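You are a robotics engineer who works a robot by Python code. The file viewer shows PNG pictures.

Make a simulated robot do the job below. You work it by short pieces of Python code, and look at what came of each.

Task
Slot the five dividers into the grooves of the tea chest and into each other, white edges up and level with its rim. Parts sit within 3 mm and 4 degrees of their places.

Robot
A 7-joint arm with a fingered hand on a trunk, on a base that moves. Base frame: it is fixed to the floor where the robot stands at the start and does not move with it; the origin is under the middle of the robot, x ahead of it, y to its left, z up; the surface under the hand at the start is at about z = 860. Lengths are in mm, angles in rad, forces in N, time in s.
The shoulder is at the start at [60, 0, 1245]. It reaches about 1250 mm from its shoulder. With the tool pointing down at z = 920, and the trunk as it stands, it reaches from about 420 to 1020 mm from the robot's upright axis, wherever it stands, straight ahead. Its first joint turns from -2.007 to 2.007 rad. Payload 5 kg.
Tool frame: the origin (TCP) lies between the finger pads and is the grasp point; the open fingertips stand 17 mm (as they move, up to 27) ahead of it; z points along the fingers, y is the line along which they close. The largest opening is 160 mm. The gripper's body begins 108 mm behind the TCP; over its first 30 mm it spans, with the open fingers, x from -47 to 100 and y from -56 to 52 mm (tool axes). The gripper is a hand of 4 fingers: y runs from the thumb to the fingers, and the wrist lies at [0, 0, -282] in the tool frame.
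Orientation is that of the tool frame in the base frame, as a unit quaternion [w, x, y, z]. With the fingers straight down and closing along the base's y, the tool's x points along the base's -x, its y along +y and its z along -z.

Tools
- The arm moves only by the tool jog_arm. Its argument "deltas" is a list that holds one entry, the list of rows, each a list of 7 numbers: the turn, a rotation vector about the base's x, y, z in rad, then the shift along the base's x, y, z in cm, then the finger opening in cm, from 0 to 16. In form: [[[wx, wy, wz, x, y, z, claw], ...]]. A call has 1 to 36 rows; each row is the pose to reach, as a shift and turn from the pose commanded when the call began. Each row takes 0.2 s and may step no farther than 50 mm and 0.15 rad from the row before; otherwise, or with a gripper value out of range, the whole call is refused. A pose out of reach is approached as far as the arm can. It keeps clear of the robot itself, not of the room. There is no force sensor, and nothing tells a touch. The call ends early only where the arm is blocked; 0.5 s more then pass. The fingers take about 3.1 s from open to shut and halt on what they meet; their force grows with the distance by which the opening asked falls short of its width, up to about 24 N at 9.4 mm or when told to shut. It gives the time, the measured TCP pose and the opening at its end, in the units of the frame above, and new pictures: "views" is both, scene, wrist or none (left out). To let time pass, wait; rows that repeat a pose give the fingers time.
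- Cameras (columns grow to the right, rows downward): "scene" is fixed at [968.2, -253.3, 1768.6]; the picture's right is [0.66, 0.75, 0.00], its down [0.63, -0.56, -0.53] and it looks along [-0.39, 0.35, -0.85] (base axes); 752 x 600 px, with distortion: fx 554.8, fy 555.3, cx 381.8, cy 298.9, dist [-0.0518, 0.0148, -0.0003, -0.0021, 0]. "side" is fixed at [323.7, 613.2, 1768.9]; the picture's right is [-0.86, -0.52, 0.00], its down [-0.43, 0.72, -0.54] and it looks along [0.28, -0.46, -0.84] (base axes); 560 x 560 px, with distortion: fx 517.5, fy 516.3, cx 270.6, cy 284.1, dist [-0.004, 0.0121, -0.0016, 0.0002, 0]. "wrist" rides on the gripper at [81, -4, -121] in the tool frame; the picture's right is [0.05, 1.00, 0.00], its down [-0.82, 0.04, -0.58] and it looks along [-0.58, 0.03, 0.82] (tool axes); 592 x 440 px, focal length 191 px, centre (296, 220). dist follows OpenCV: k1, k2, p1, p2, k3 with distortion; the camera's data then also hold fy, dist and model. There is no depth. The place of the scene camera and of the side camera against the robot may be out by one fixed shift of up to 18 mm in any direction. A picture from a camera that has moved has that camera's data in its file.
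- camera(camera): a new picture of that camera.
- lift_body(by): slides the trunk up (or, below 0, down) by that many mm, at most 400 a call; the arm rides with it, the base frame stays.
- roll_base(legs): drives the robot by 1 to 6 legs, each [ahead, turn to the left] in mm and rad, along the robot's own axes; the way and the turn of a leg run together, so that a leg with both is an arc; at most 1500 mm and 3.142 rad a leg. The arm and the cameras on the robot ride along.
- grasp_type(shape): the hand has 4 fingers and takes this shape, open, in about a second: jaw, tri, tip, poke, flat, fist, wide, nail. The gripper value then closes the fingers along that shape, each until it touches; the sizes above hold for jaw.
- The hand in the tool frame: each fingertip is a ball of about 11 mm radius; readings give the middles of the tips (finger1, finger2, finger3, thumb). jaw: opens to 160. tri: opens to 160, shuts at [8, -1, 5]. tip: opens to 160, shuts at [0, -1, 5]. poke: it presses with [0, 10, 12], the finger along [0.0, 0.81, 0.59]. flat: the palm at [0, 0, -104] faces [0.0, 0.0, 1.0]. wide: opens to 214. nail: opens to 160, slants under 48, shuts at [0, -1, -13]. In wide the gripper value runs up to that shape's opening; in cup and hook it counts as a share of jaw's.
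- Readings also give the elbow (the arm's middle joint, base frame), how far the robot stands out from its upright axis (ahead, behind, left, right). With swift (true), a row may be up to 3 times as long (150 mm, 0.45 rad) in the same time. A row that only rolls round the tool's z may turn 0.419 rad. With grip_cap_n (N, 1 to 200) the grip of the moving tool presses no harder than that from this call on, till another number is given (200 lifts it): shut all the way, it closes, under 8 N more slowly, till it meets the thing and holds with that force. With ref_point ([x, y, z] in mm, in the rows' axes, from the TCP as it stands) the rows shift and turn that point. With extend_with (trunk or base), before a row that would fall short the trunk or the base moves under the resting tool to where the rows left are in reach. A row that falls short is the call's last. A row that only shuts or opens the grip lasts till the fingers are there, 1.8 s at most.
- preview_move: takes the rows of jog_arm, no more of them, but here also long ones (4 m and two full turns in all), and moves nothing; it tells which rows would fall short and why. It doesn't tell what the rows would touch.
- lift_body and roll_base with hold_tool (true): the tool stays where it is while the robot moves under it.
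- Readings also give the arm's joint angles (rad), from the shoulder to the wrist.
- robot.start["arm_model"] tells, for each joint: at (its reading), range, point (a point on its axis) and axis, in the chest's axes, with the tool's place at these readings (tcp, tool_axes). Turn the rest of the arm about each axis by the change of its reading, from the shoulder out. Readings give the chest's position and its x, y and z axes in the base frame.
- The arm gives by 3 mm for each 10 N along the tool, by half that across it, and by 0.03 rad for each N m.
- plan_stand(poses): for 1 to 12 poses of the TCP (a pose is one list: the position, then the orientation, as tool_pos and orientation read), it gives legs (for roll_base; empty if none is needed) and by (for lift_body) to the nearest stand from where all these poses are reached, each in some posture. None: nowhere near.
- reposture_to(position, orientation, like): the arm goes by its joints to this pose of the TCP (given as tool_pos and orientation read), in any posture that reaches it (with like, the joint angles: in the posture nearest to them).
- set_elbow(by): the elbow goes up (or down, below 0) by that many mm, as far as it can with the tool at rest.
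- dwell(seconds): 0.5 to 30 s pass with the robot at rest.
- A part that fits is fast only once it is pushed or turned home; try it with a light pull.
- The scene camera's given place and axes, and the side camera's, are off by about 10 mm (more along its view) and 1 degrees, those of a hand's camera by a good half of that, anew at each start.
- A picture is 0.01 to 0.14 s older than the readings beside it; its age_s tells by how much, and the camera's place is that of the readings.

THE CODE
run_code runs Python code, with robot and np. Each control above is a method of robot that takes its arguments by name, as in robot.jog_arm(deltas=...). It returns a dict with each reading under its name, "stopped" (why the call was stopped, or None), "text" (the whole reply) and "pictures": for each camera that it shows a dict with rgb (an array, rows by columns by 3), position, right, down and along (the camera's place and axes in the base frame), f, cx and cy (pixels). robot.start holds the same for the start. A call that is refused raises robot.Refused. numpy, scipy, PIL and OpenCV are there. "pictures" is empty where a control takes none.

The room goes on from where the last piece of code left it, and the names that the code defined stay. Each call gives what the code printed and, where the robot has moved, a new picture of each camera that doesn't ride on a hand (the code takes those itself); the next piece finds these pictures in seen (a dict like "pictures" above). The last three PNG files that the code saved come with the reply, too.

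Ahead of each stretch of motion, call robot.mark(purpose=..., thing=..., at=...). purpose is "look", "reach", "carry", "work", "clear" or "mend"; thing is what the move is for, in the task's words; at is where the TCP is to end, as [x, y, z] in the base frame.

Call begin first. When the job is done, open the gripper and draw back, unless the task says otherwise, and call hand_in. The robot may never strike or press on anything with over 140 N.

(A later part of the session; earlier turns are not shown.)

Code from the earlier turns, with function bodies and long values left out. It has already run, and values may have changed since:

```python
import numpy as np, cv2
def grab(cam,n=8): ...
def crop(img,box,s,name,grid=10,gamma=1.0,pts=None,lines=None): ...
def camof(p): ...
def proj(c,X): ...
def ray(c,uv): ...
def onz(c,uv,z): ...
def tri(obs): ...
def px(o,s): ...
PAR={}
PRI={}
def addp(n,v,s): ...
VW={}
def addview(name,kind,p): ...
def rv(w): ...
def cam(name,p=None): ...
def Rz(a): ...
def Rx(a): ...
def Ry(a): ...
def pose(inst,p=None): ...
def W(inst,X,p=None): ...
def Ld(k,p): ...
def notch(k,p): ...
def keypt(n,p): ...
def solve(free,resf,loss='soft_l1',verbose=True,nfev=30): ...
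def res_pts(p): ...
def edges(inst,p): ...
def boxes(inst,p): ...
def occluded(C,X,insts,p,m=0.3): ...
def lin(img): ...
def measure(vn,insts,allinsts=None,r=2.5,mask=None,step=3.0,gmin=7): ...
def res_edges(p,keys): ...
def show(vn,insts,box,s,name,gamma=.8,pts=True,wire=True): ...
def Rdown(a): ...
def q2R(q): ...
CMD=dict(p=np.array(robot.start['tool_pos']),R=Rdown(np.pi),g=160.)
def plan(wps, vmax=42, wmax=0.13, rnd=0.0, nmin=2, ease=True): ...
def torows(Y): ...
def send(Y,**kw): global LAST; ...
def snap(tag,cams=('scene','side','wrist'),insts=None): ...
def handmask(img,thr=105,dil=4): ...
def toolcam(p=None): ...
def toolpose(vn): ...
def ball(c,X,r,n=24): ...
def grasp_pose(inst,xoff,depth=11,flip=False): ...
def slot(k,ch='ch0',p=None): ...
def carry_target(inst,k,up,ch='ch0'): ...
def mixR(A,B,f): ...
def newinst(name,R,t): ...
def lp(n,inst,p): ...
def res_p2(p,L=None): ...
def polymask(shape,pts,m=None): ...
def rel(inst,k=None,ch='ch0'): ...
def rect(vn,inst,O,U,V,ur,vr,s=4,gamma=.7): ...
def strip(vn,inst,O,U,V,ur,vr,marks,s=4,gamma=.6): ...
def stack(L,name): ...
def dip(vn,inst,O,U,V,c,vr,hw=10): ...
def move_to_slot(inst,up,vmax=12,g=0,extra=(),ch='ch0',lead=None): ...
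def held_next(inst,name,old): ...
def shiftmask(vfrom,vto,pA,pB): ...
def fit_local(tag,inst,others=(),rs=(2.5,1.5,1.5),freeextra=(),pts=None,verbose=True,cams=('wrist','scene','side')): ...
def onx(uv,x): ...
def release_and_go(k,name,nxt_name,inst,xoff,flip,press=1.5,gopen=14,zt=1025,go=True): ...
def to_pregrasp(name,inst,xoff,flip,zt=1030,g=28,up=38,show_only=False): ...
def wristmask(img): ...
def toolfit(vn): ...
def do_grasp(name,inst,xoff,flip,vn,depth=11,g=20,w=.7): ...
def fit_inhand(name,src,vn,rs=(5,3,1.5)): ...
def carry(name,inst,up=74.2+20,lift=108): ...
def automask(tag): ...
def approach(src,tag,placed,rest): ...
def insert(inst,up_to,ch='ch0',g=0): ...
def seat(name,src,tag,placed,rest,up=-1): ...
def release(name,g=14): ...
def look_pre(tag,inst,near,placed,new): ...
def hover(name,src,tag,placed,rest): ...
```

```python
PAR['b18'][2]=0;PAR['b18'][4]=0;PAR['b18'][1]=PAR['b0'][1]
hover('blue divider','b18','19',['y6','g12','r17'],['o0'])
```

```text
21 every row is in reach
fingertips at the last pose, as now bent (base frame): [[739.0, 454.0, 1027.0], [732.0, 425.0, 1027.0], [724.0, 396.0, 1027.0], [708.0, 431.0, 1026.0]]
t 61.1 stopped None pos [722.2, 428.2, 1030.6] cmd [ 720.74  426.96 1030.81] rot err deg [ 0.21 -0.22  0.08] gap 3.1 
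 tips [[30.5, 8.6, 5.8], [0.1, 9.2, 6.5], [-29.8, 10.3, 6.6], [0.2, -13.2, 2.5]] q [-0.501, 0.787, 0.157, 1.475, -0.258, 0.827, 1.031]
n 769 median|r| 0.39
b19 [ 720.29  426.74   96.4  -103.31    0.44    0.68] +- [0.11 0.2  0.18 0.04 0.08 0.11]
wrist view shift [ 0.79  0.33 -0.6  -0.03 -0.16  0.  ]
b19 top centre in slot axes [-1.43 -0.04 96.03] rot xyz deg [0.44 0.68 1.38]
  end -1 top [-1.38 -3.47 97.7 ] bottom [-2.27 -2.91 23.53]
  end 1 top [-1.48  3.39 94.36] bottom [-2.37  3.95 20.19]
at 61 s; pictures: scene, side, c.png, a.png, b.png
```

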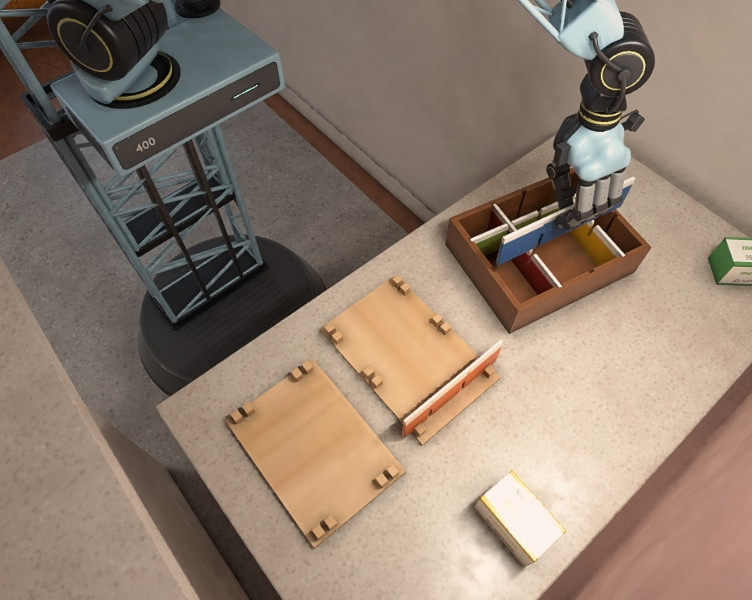

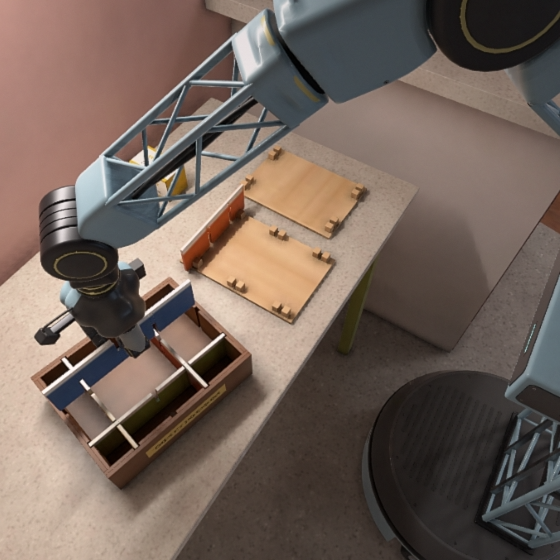

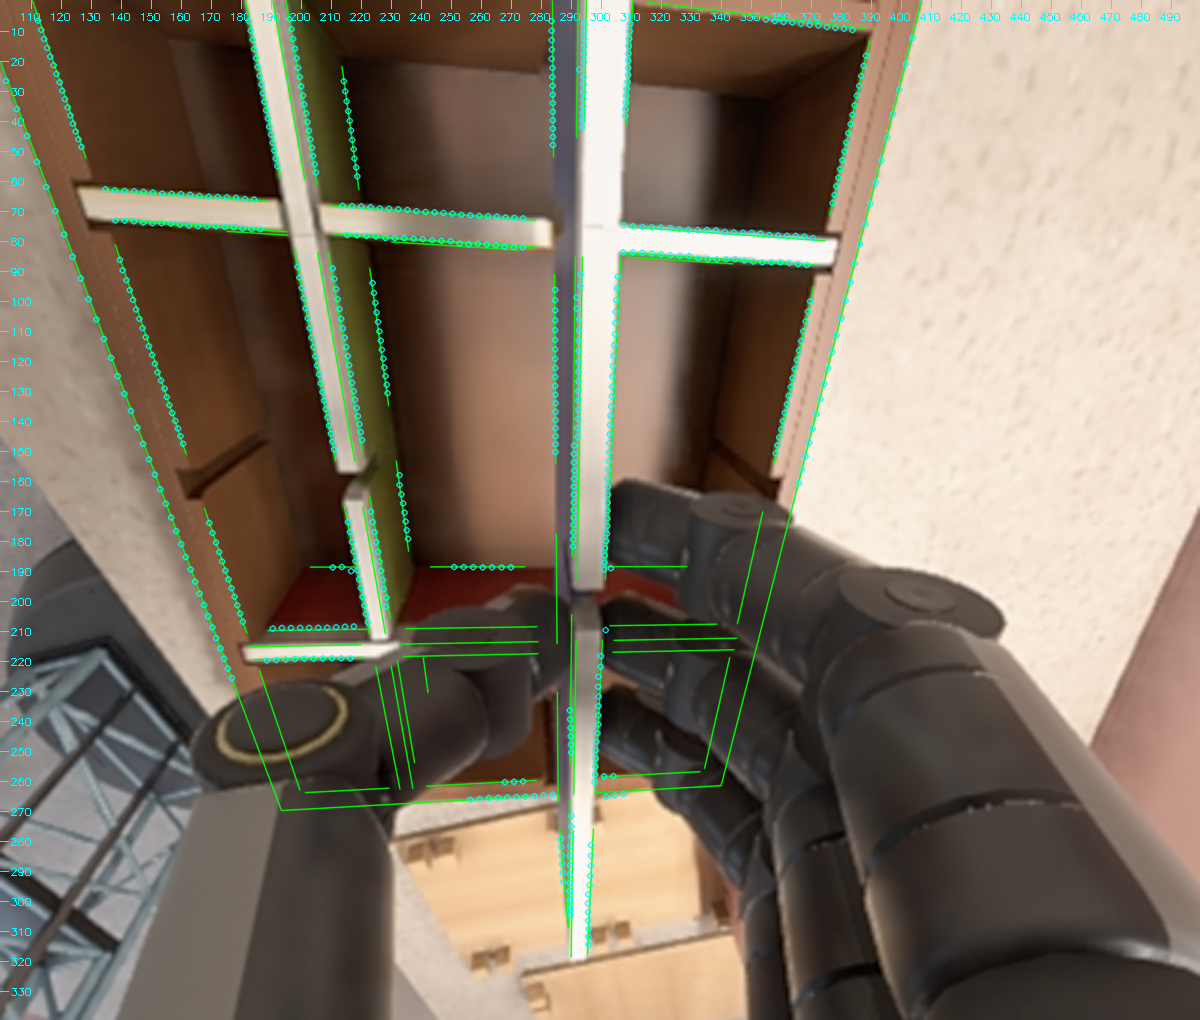

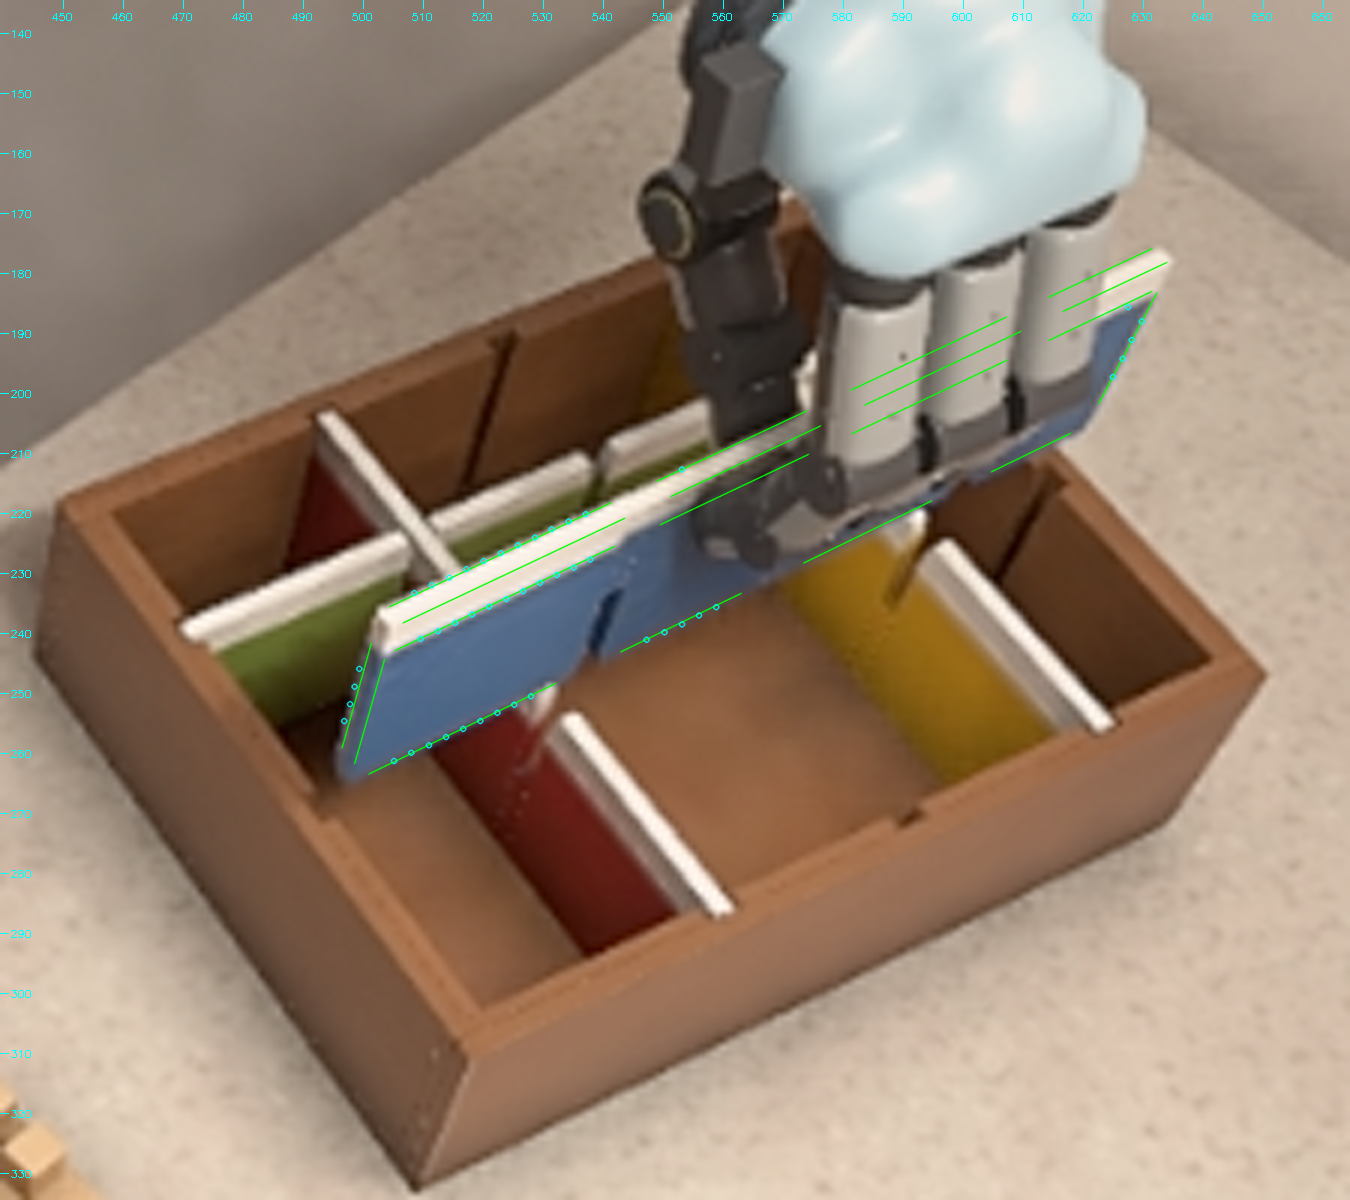

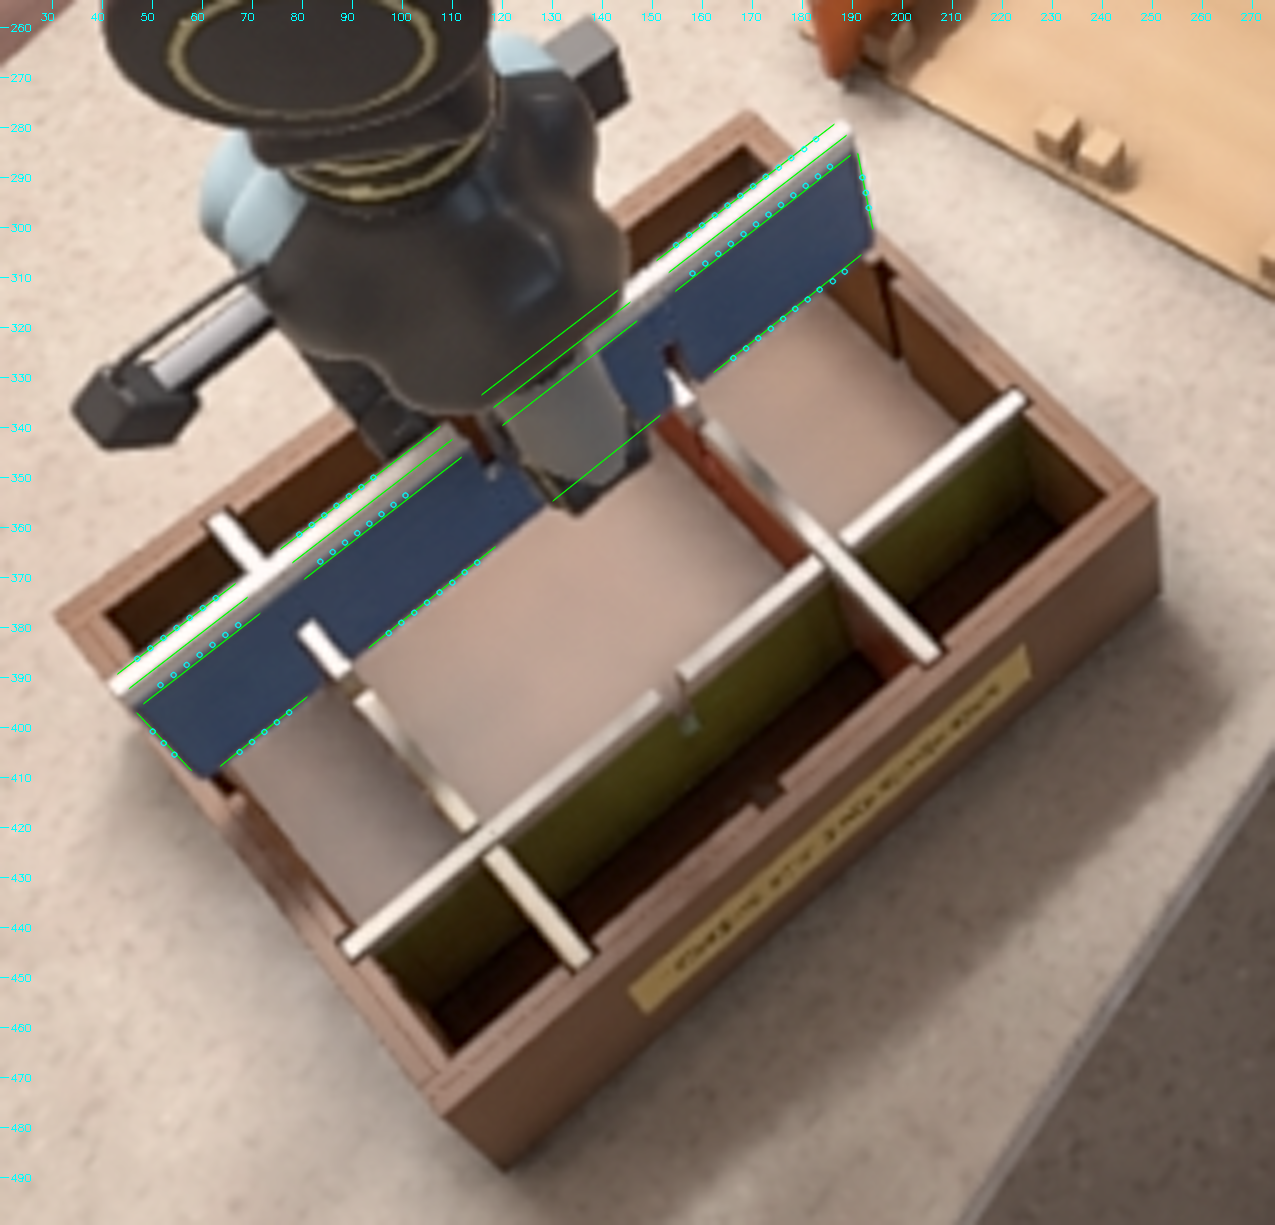

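```python
approach('b19','20',['y6','g12','r17'],['o0'])
```

```text
t 62.3 stopped None pos [720.2, 426.9, 1012.9] cmd [ 720.33  425.47 1011.97] rot err deg [ 0.08 -0.24  0.12] gap 3.1 
 tips [[30.5, 8.6, 5.8], [0.1, 9.2, 6.5], [-29.8, 10.3, 6.6], [0.2, -13.2, 2.5]] q [-0.51, 0.812, 0.143, 1.468, -0.257, 0.822, 1.052]
wrist view shift [ 0.29  0.01 -0.18  0.02  0.11 -0.01]
b20 top centre in slot axes [-0.51 -0.08 77.52] rot xyz deg [-0.11 -0.21  0.05]
  end -1 top [-0.51 -0.2  76.99] bottom [-0.24 -0.34  2.81]
  end 1 top [-0.52  0.03 78.05] bottom [-0.24 -0.11  3.88]
at 62 s; pictures: scene, side, c.png, a.png, b.png
```

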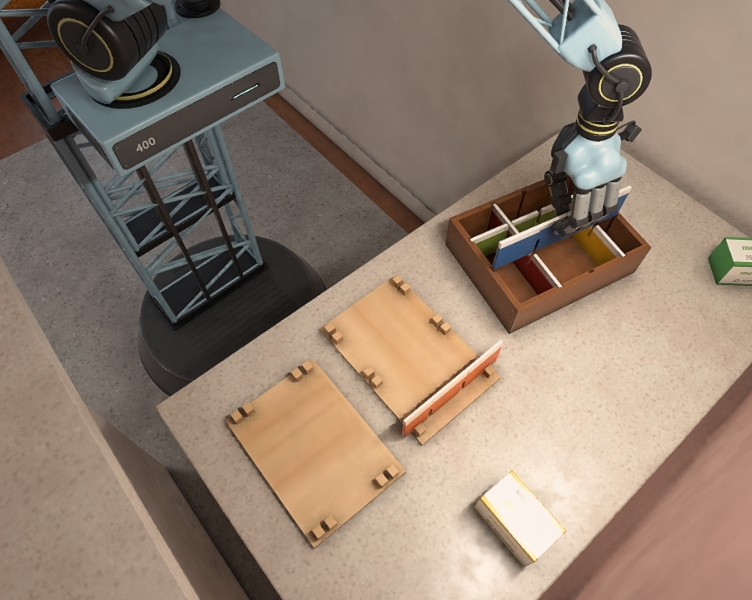

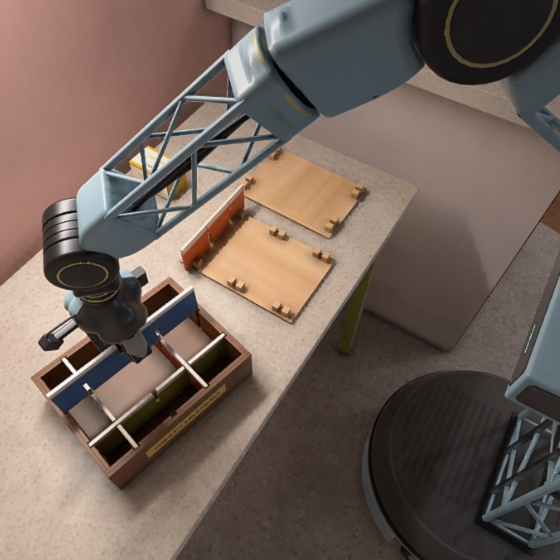

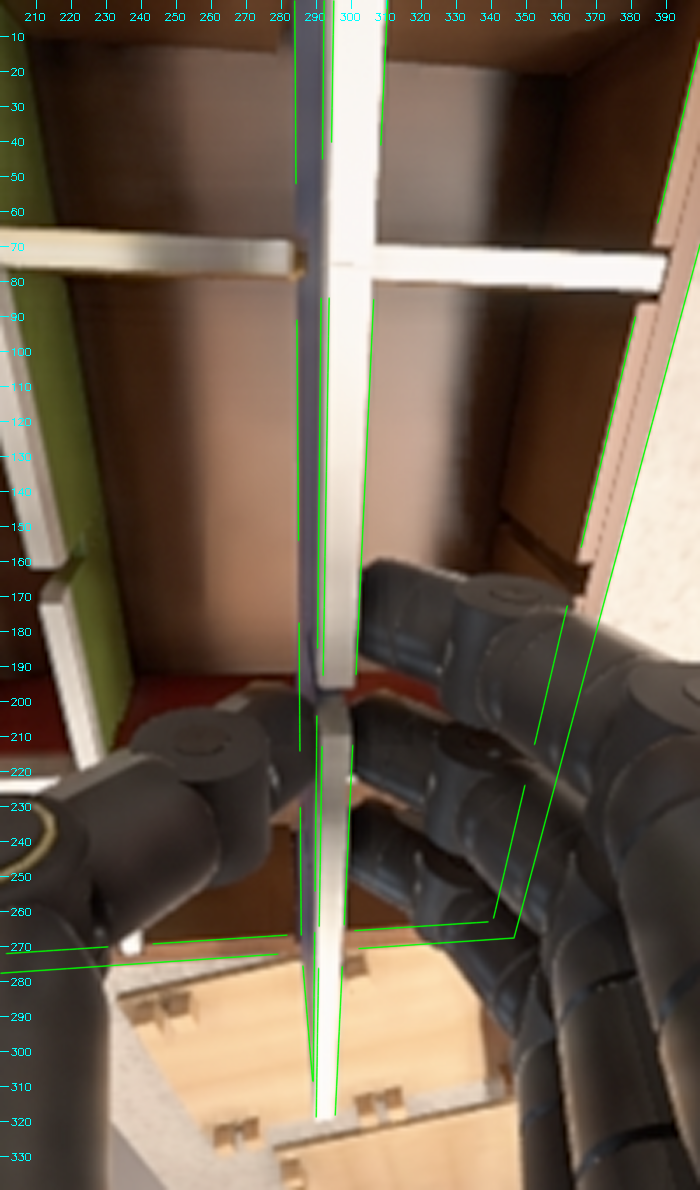

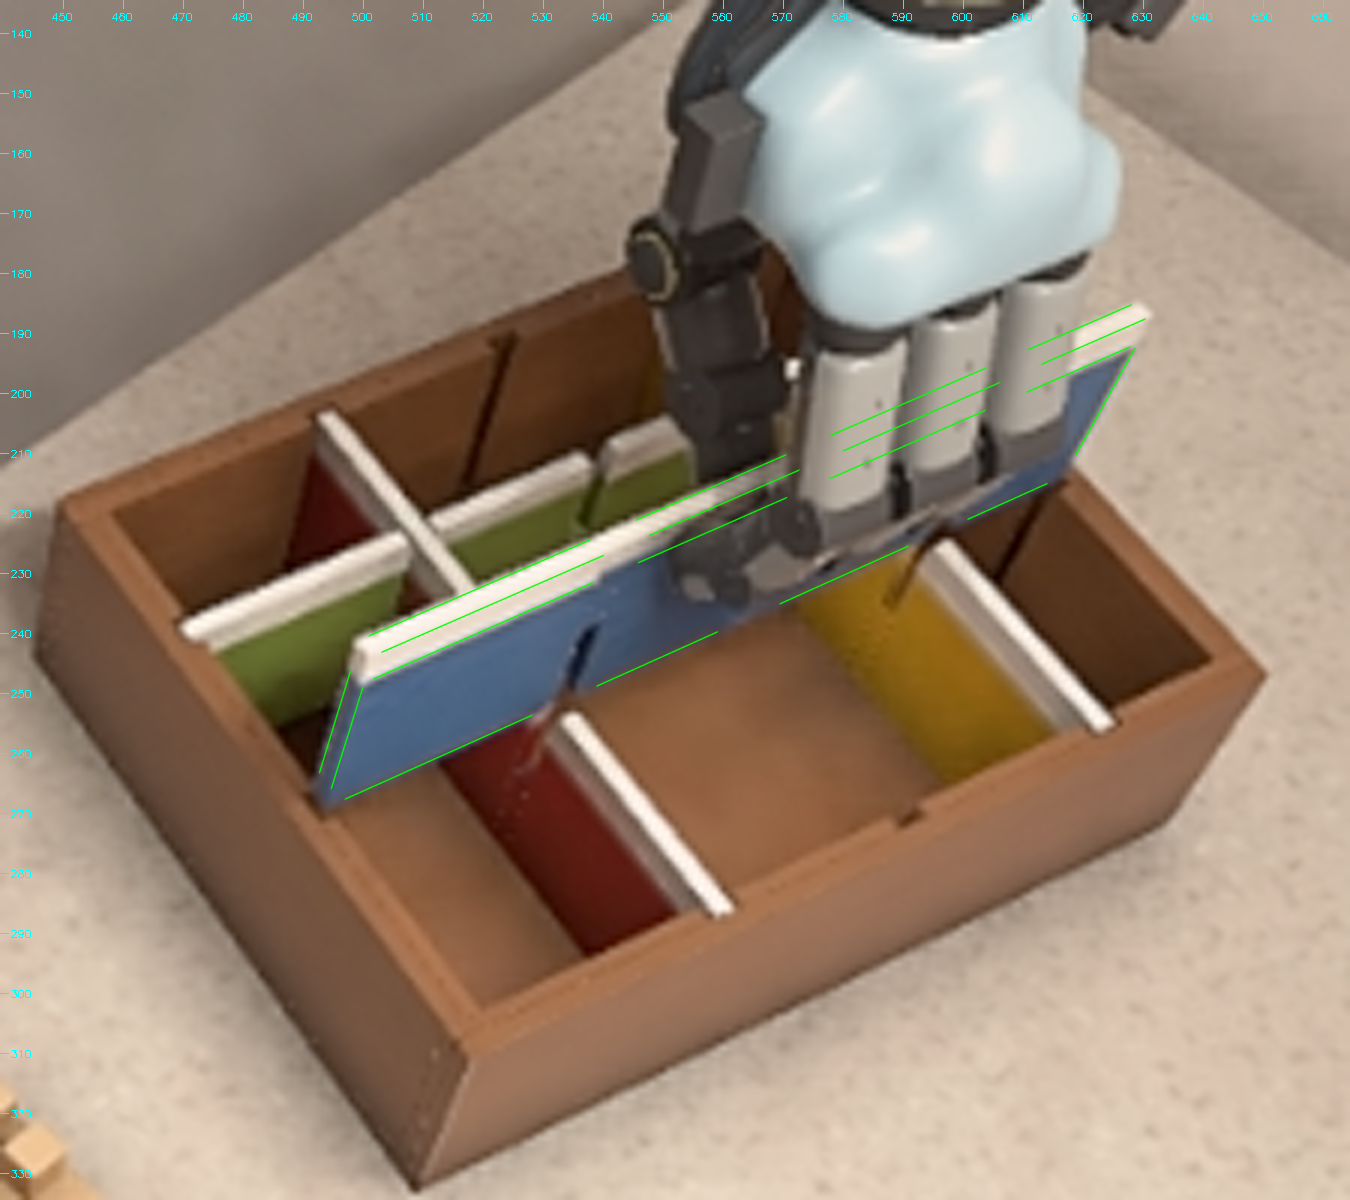

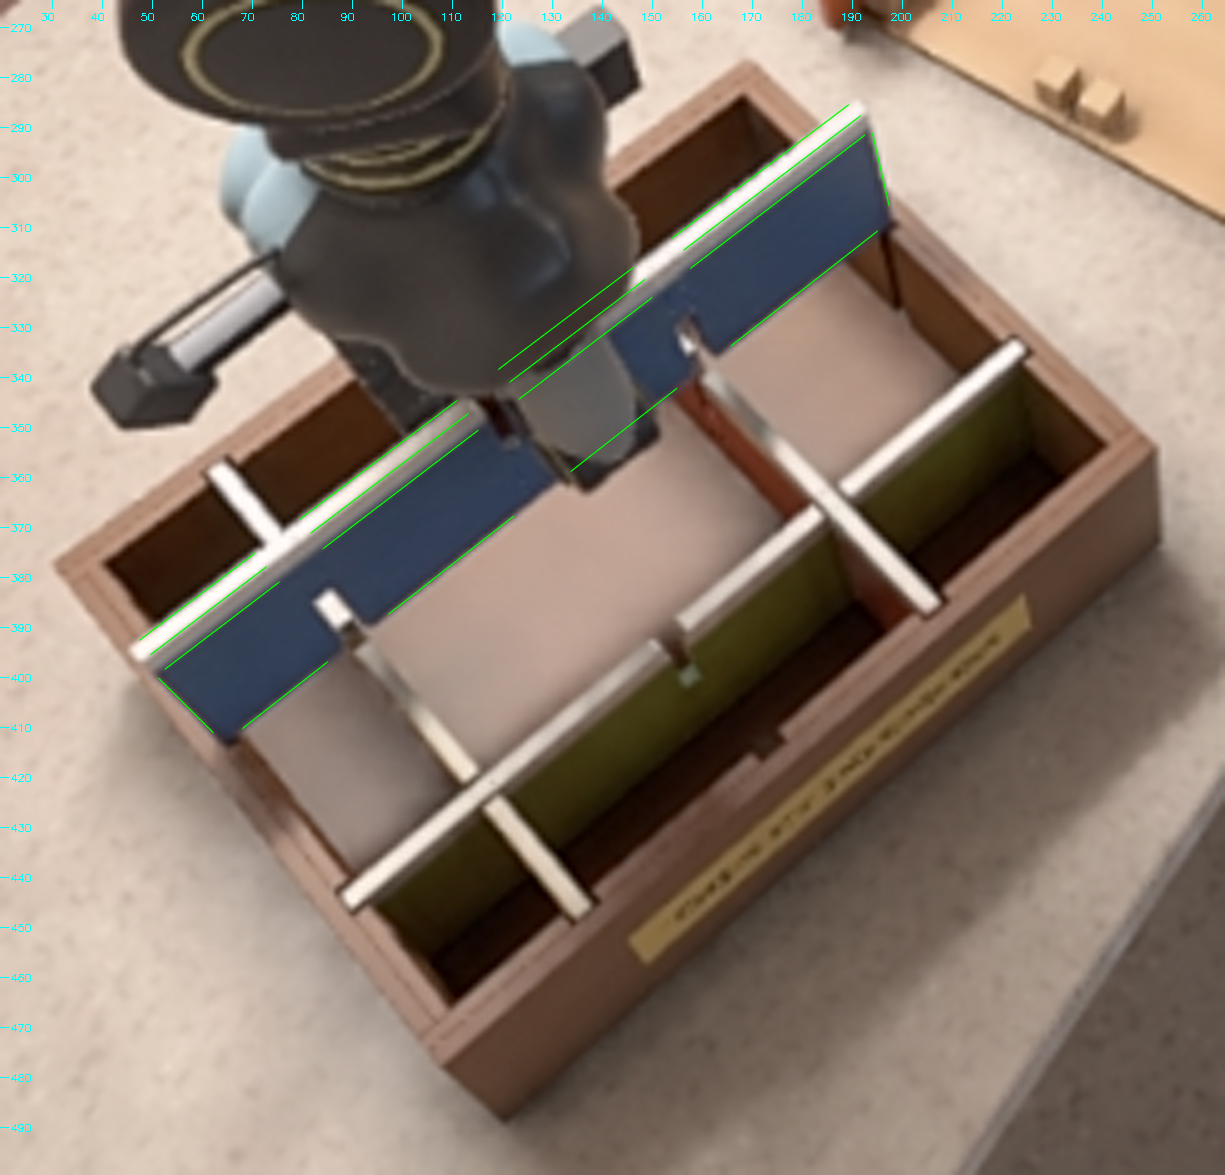

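```python
seat('blue divider','b20','21',['y6','g12','r17'],['o0'],up=-0.7)
```

```text
t 65.2 stopped None pos [721.0, 426.0, 935.7] cmd [720.3  424.98 933.75] rot err deg [-0.02 -0.17  0.01] gap 2.4 
 tips [[29.9, 7.8, 6.4], [0.1, 9.2, 6.5], [-29.8, 10.3, 6.6], [0.2, -13.2, 2.5]] q [-0.525, 0.909, 0.117, 1.471, -0.267, 0.719, 1.068]
wrist view shift [-0.35  0.38 -0.14 -0.   -0.23 -0.1 ]
b21 top centre in slot axes [-0.08 -0.08  1.32] rot xyz deg [0.23 0.31 0.38]
  end -1 top [-0.08 -1.03  2.09] bottom [ -0.48  -0.73 -72.08]
  end 1 top [-0.09  0.87  0.55] bottom [ -0.49   1.17 -73.62]
at 65 s; pictures: scene, side, c.png, a.png, b.png
```

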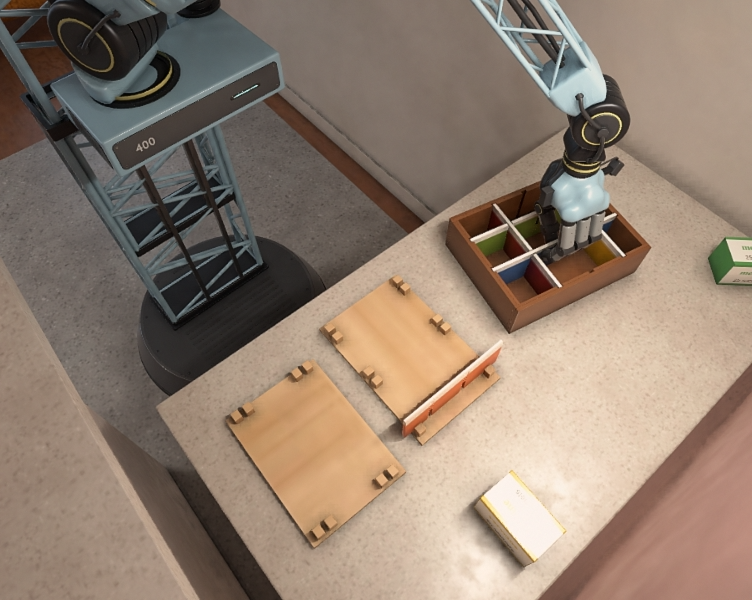

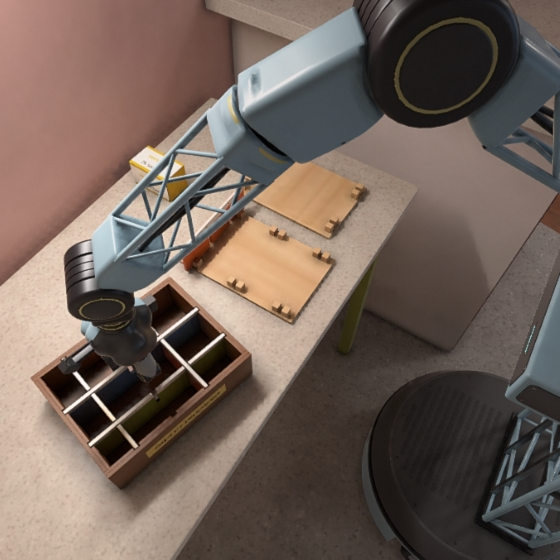

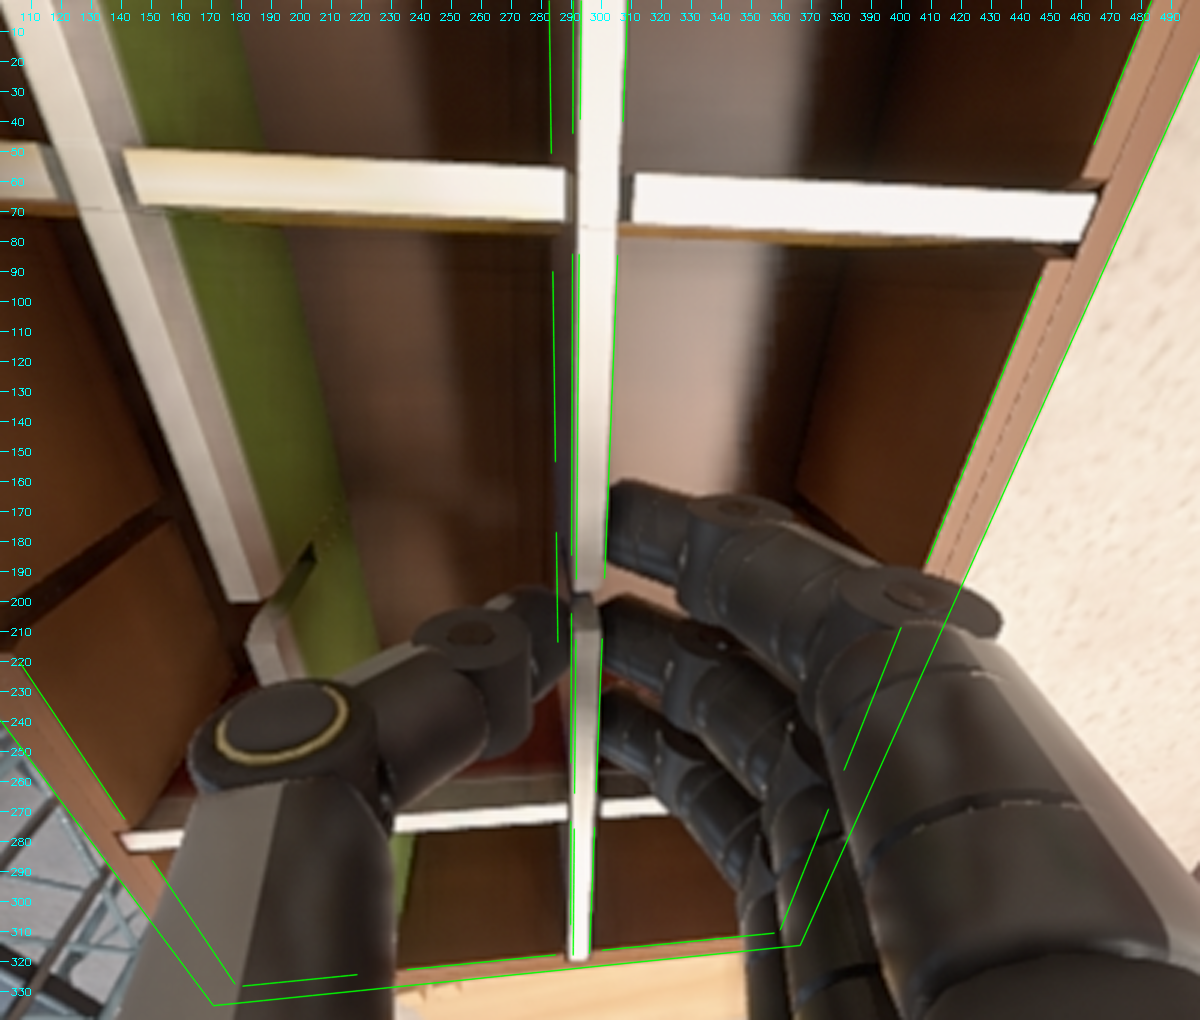

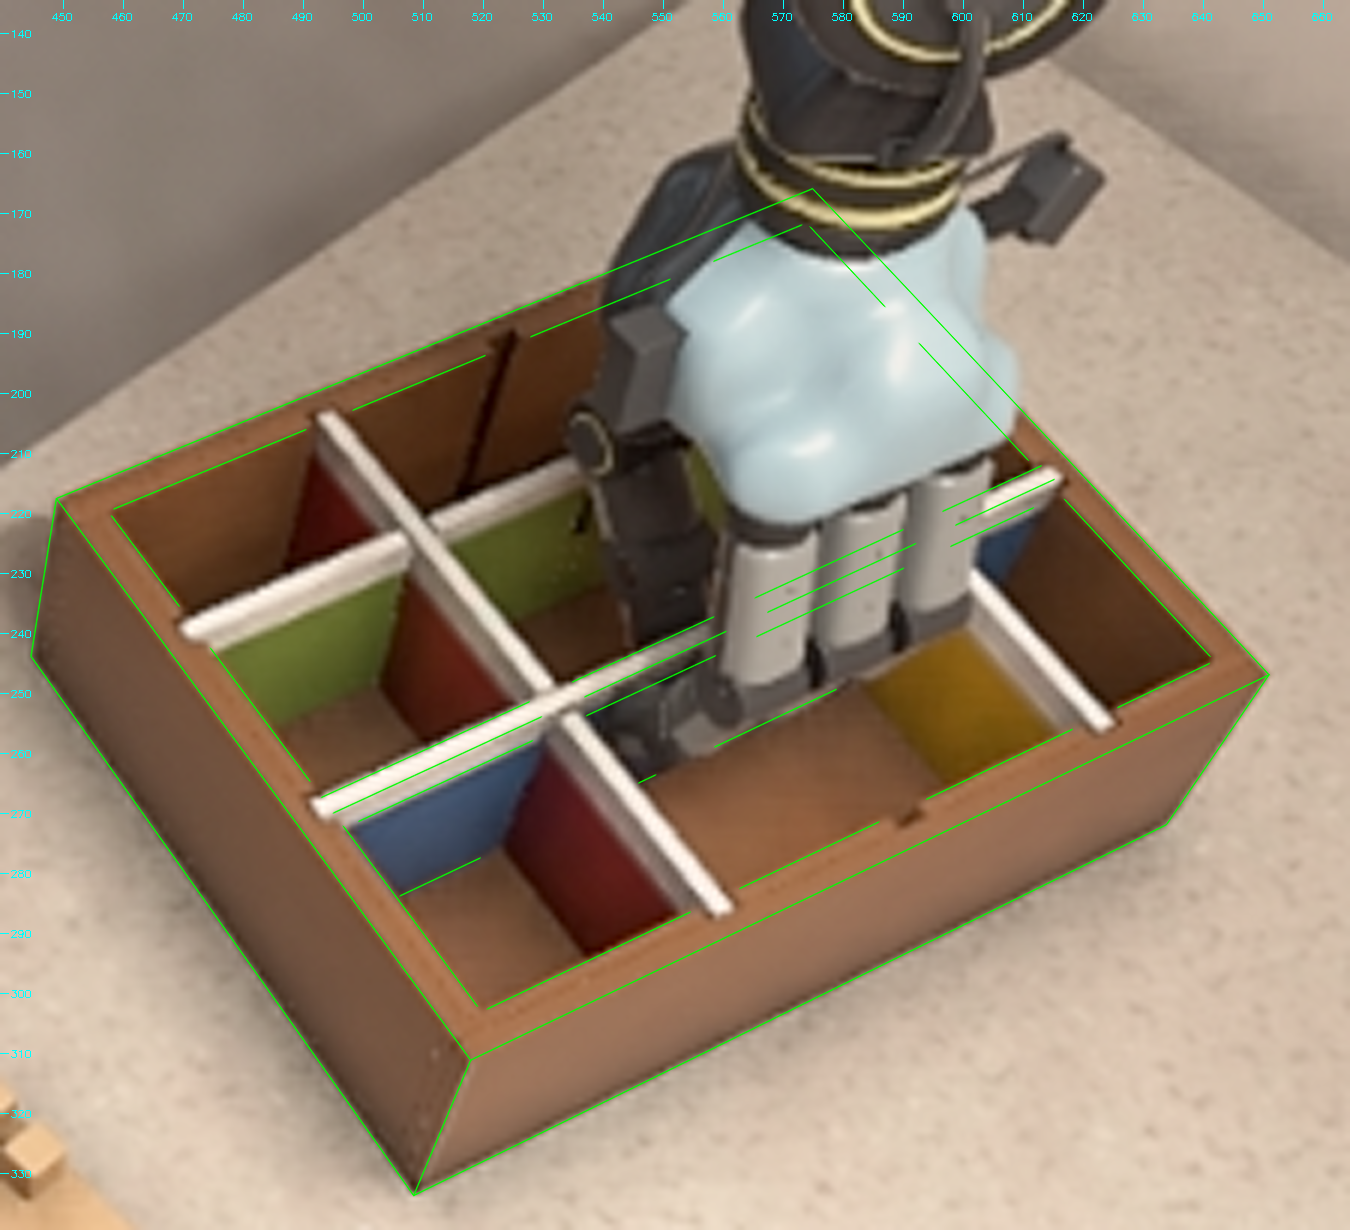

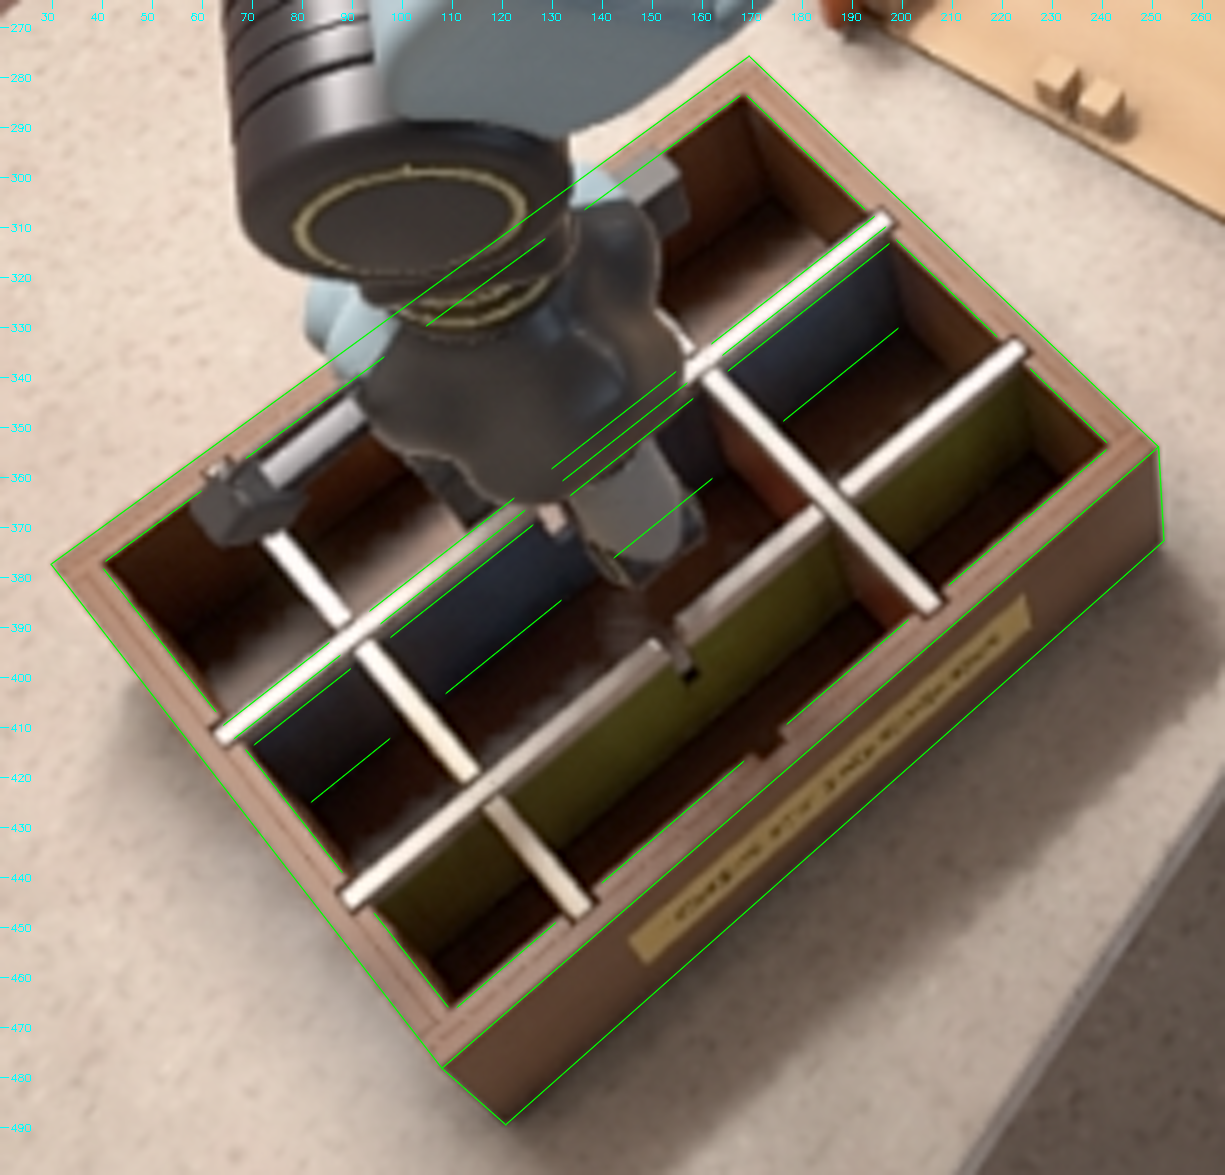

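```python
release('blue divider')
p0=CMD['p'].copy()
send(plan([(p0+[0,0,50],CMD['R'],22),(p0+[6,-35,78],CMD['R'],34)],vmax=36,rnd=.6))
pg,Rg=grasp_pose('o0',0)
robot.mark(purpose='reach',thing='orange divider',at=[float(x) for x in pg])
r=robot.grasp_type(shape='tip');LAST=r;print(r['text']);CMD['g']=160.
newinst('b22',*slot('b'));PRI['b22']=(PRI['b22'][0],np.array([1.5,1.5,20,.1,.15,.1]))
snap('22',insts=['ch0','y6','g12','r17','b22','o0'])
crop(VW['wrist22']['img'],(0,0,592,440),2.2,'c.png',grid=20,gamma=.8)
```

```text
t 66.6 stopped None pos [721.9, 426.9, 935.2] cmd [720.3  424.98 933.75] rot err deg [ 0.05 -0.1   0.33] gap 14.8 
 tips [[29.9, 15.7, 5.6], [0.4, 17.3, 5.4], [-29.6, 16.8, 6.1], [-0.4, -19.6, 4.0]] q [-0.527, 0.911, 0.117, 1.471, -0.267, 0.721, 1.068]
t 68.1 stopped None pos [725.9, 390.8, 1014.0] cmd [ 726.3   389.98 1011.75] rot err deg [ 0.05 -0.1   0.33] gap 33.4 
 tips [[30.4, 27.7, 6.1], [-0.7, 26.8, 6.8], [-29.7, 27.1, 5.9], [-0.2, -29.2, 3.6]] q [-0.461, 0.787, 0.148, 1.52, -0.26, 0.792, 1.016]
clock: 69.0
tool_pos: [726.2, 390.9, 1013.8]
orientation: [0.043, 0.796, 0.603, 0.028]
finger_gap: 159.5
shape: tip
fingertips: [[29.6, 116.3, -7.4], [0.0, 89.7, 6.9], [-29.8, 115.2, -6.9], [0.2, -87.8, 5.7]]
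joint angles: [-0.461, 0.787, 0.147, 1.518, -0.26, 0.794, 1.018]
elbow: [399.9, 175.6, 1565.1]
trunk travel left (down, up): [-600.0, 390.0]
robot x, y, heading: [-0.1, -1.9, -0.003]
stands out: [863.0, 310.0, 503.0, 350.0]
chest position: [-0.5, 0.7, 1243.7]
chest axes: [[1.0, 0.0, -0.0001], [0.0, 1.0, -0.0002], [0.0001, 0.0002, 1.0]]
at 69 s; pictures: scene, side, c.png
```

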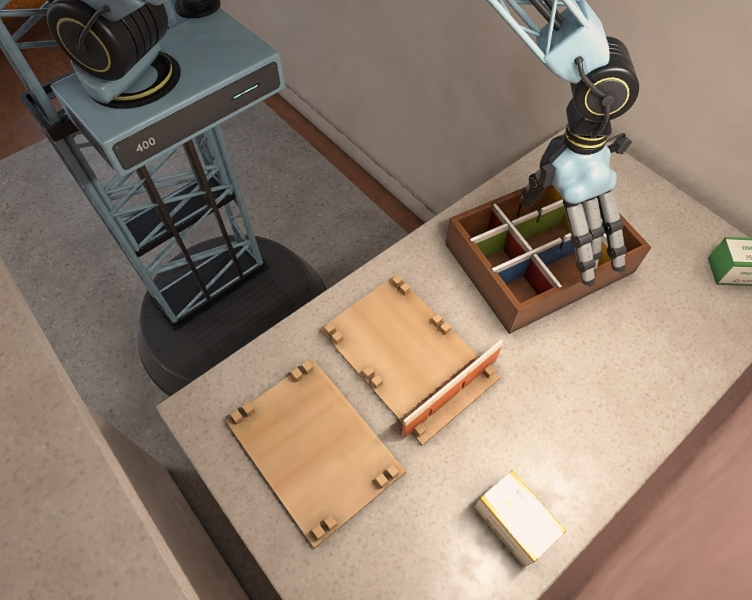

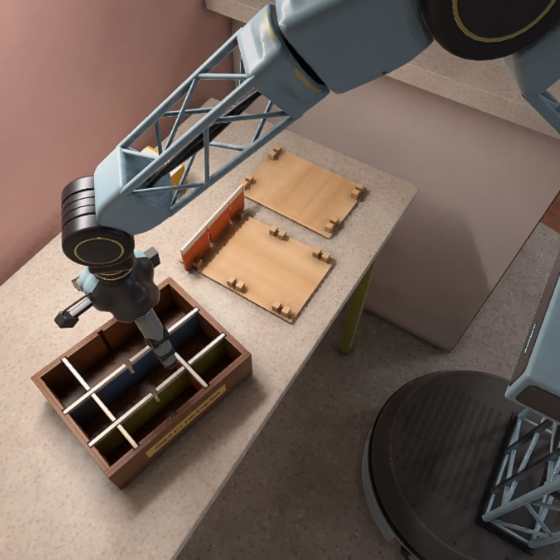

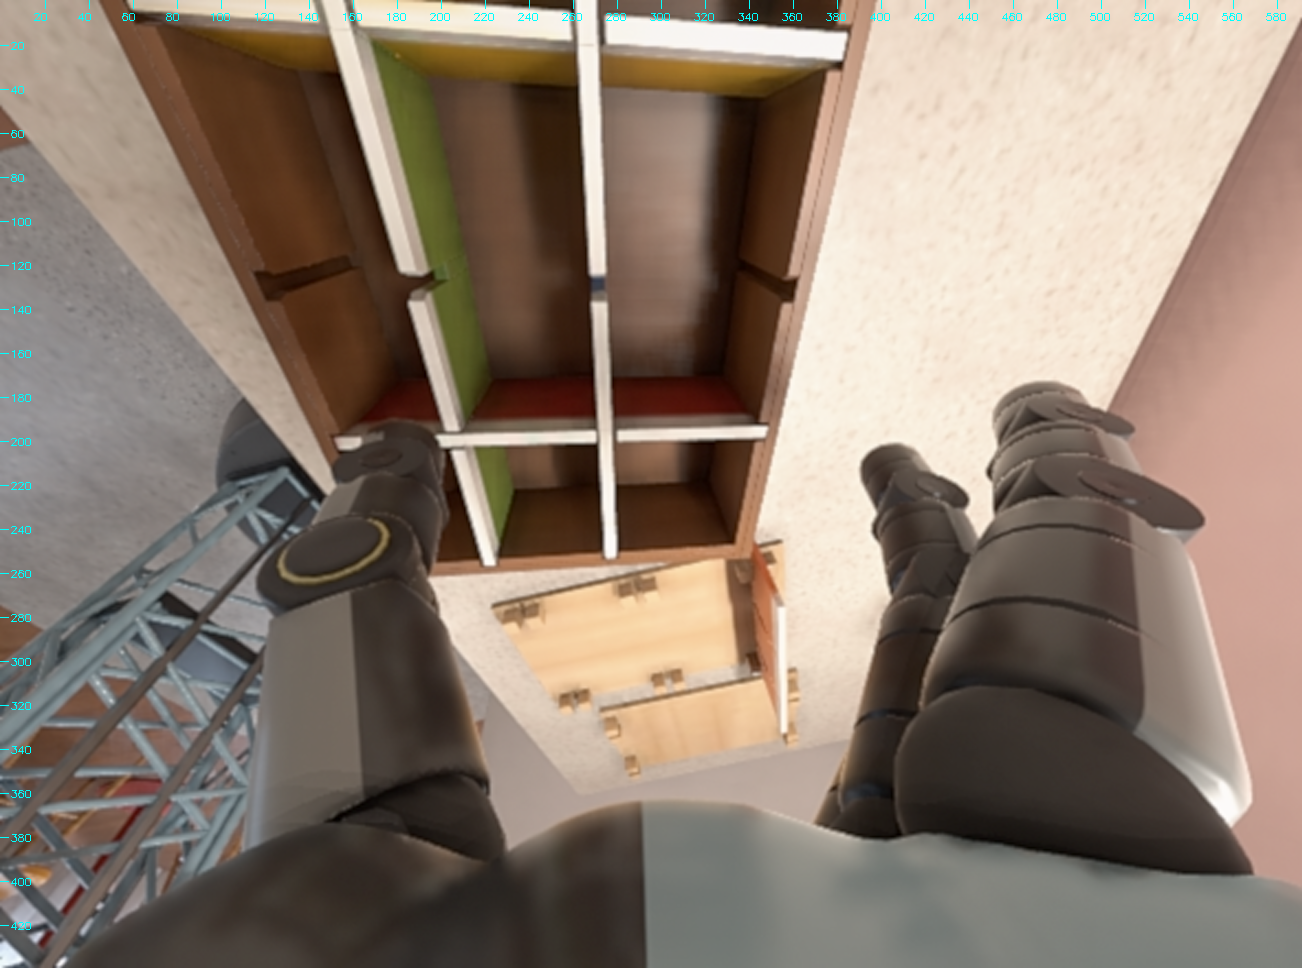

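```python
pg,Rg=grasp_pose('o0',0,depth=10.5);pre=pg+[0,0,49];p0=CMD['p'].copy();R0=CMD['R'].copy()
Y=plan([(np.r_[p0[:2]*.2+pre[:2]*.8,1010],mixR(R0,Rg,.85),50),(pre,Rg,28)],vmax=28,rnd=1.2)
Y[:,6]=np.maximum(28,160-11*np.arange(1,len(Y)+1));print(len(Y),robot.preview_move(deltas=[torows(Y)])['text'])
r=send(Y)
look_pre('23','o0',[],['y6','g12','r17'],'b23')
```

```text
14 every row is in reach
fingertips at the last pose, as now bent (base frame): [[903.0, 115.0, 1007.0], [877.0, 85.0, 989.0], [900.0, 55.0, 1006.0], [701.0, 91.0, 971.0]]
t 72.3 stopped None pos [786.1, 88.0, 986.8] cmd [786.84  87.78 985.78] rot err deg [ 0.11  0.2  -0.07] gap 28.9 
 tips [[30.3, 123.9, -15.2], [0.4, 23.1, 6.0], [-30.4, 124.6, -14.3], [0.2, -27.1, 4.3]] q [0.044, 0.752, 0.237, 1.684, -0.302, 0.639, 0.393]
[ 0.24  0.31 -0.12  0.04 -0.11  0.19] [787.11  88.28 986.14]
b23 top centre in slot axes [-0.01  0.09  1.65] rot xyz deg [ 0.52 -0.24 -0.02]
  end -1 top [-0.01  0.15  1.05] bottom [  0.31   0.82 -73.12]
  end 1 top [-0.01  0.03  2.24] bottom [  0.3    0.7  -71.93]
at 72 s; pictures: scene, side, c.png, a.png, b.png
```

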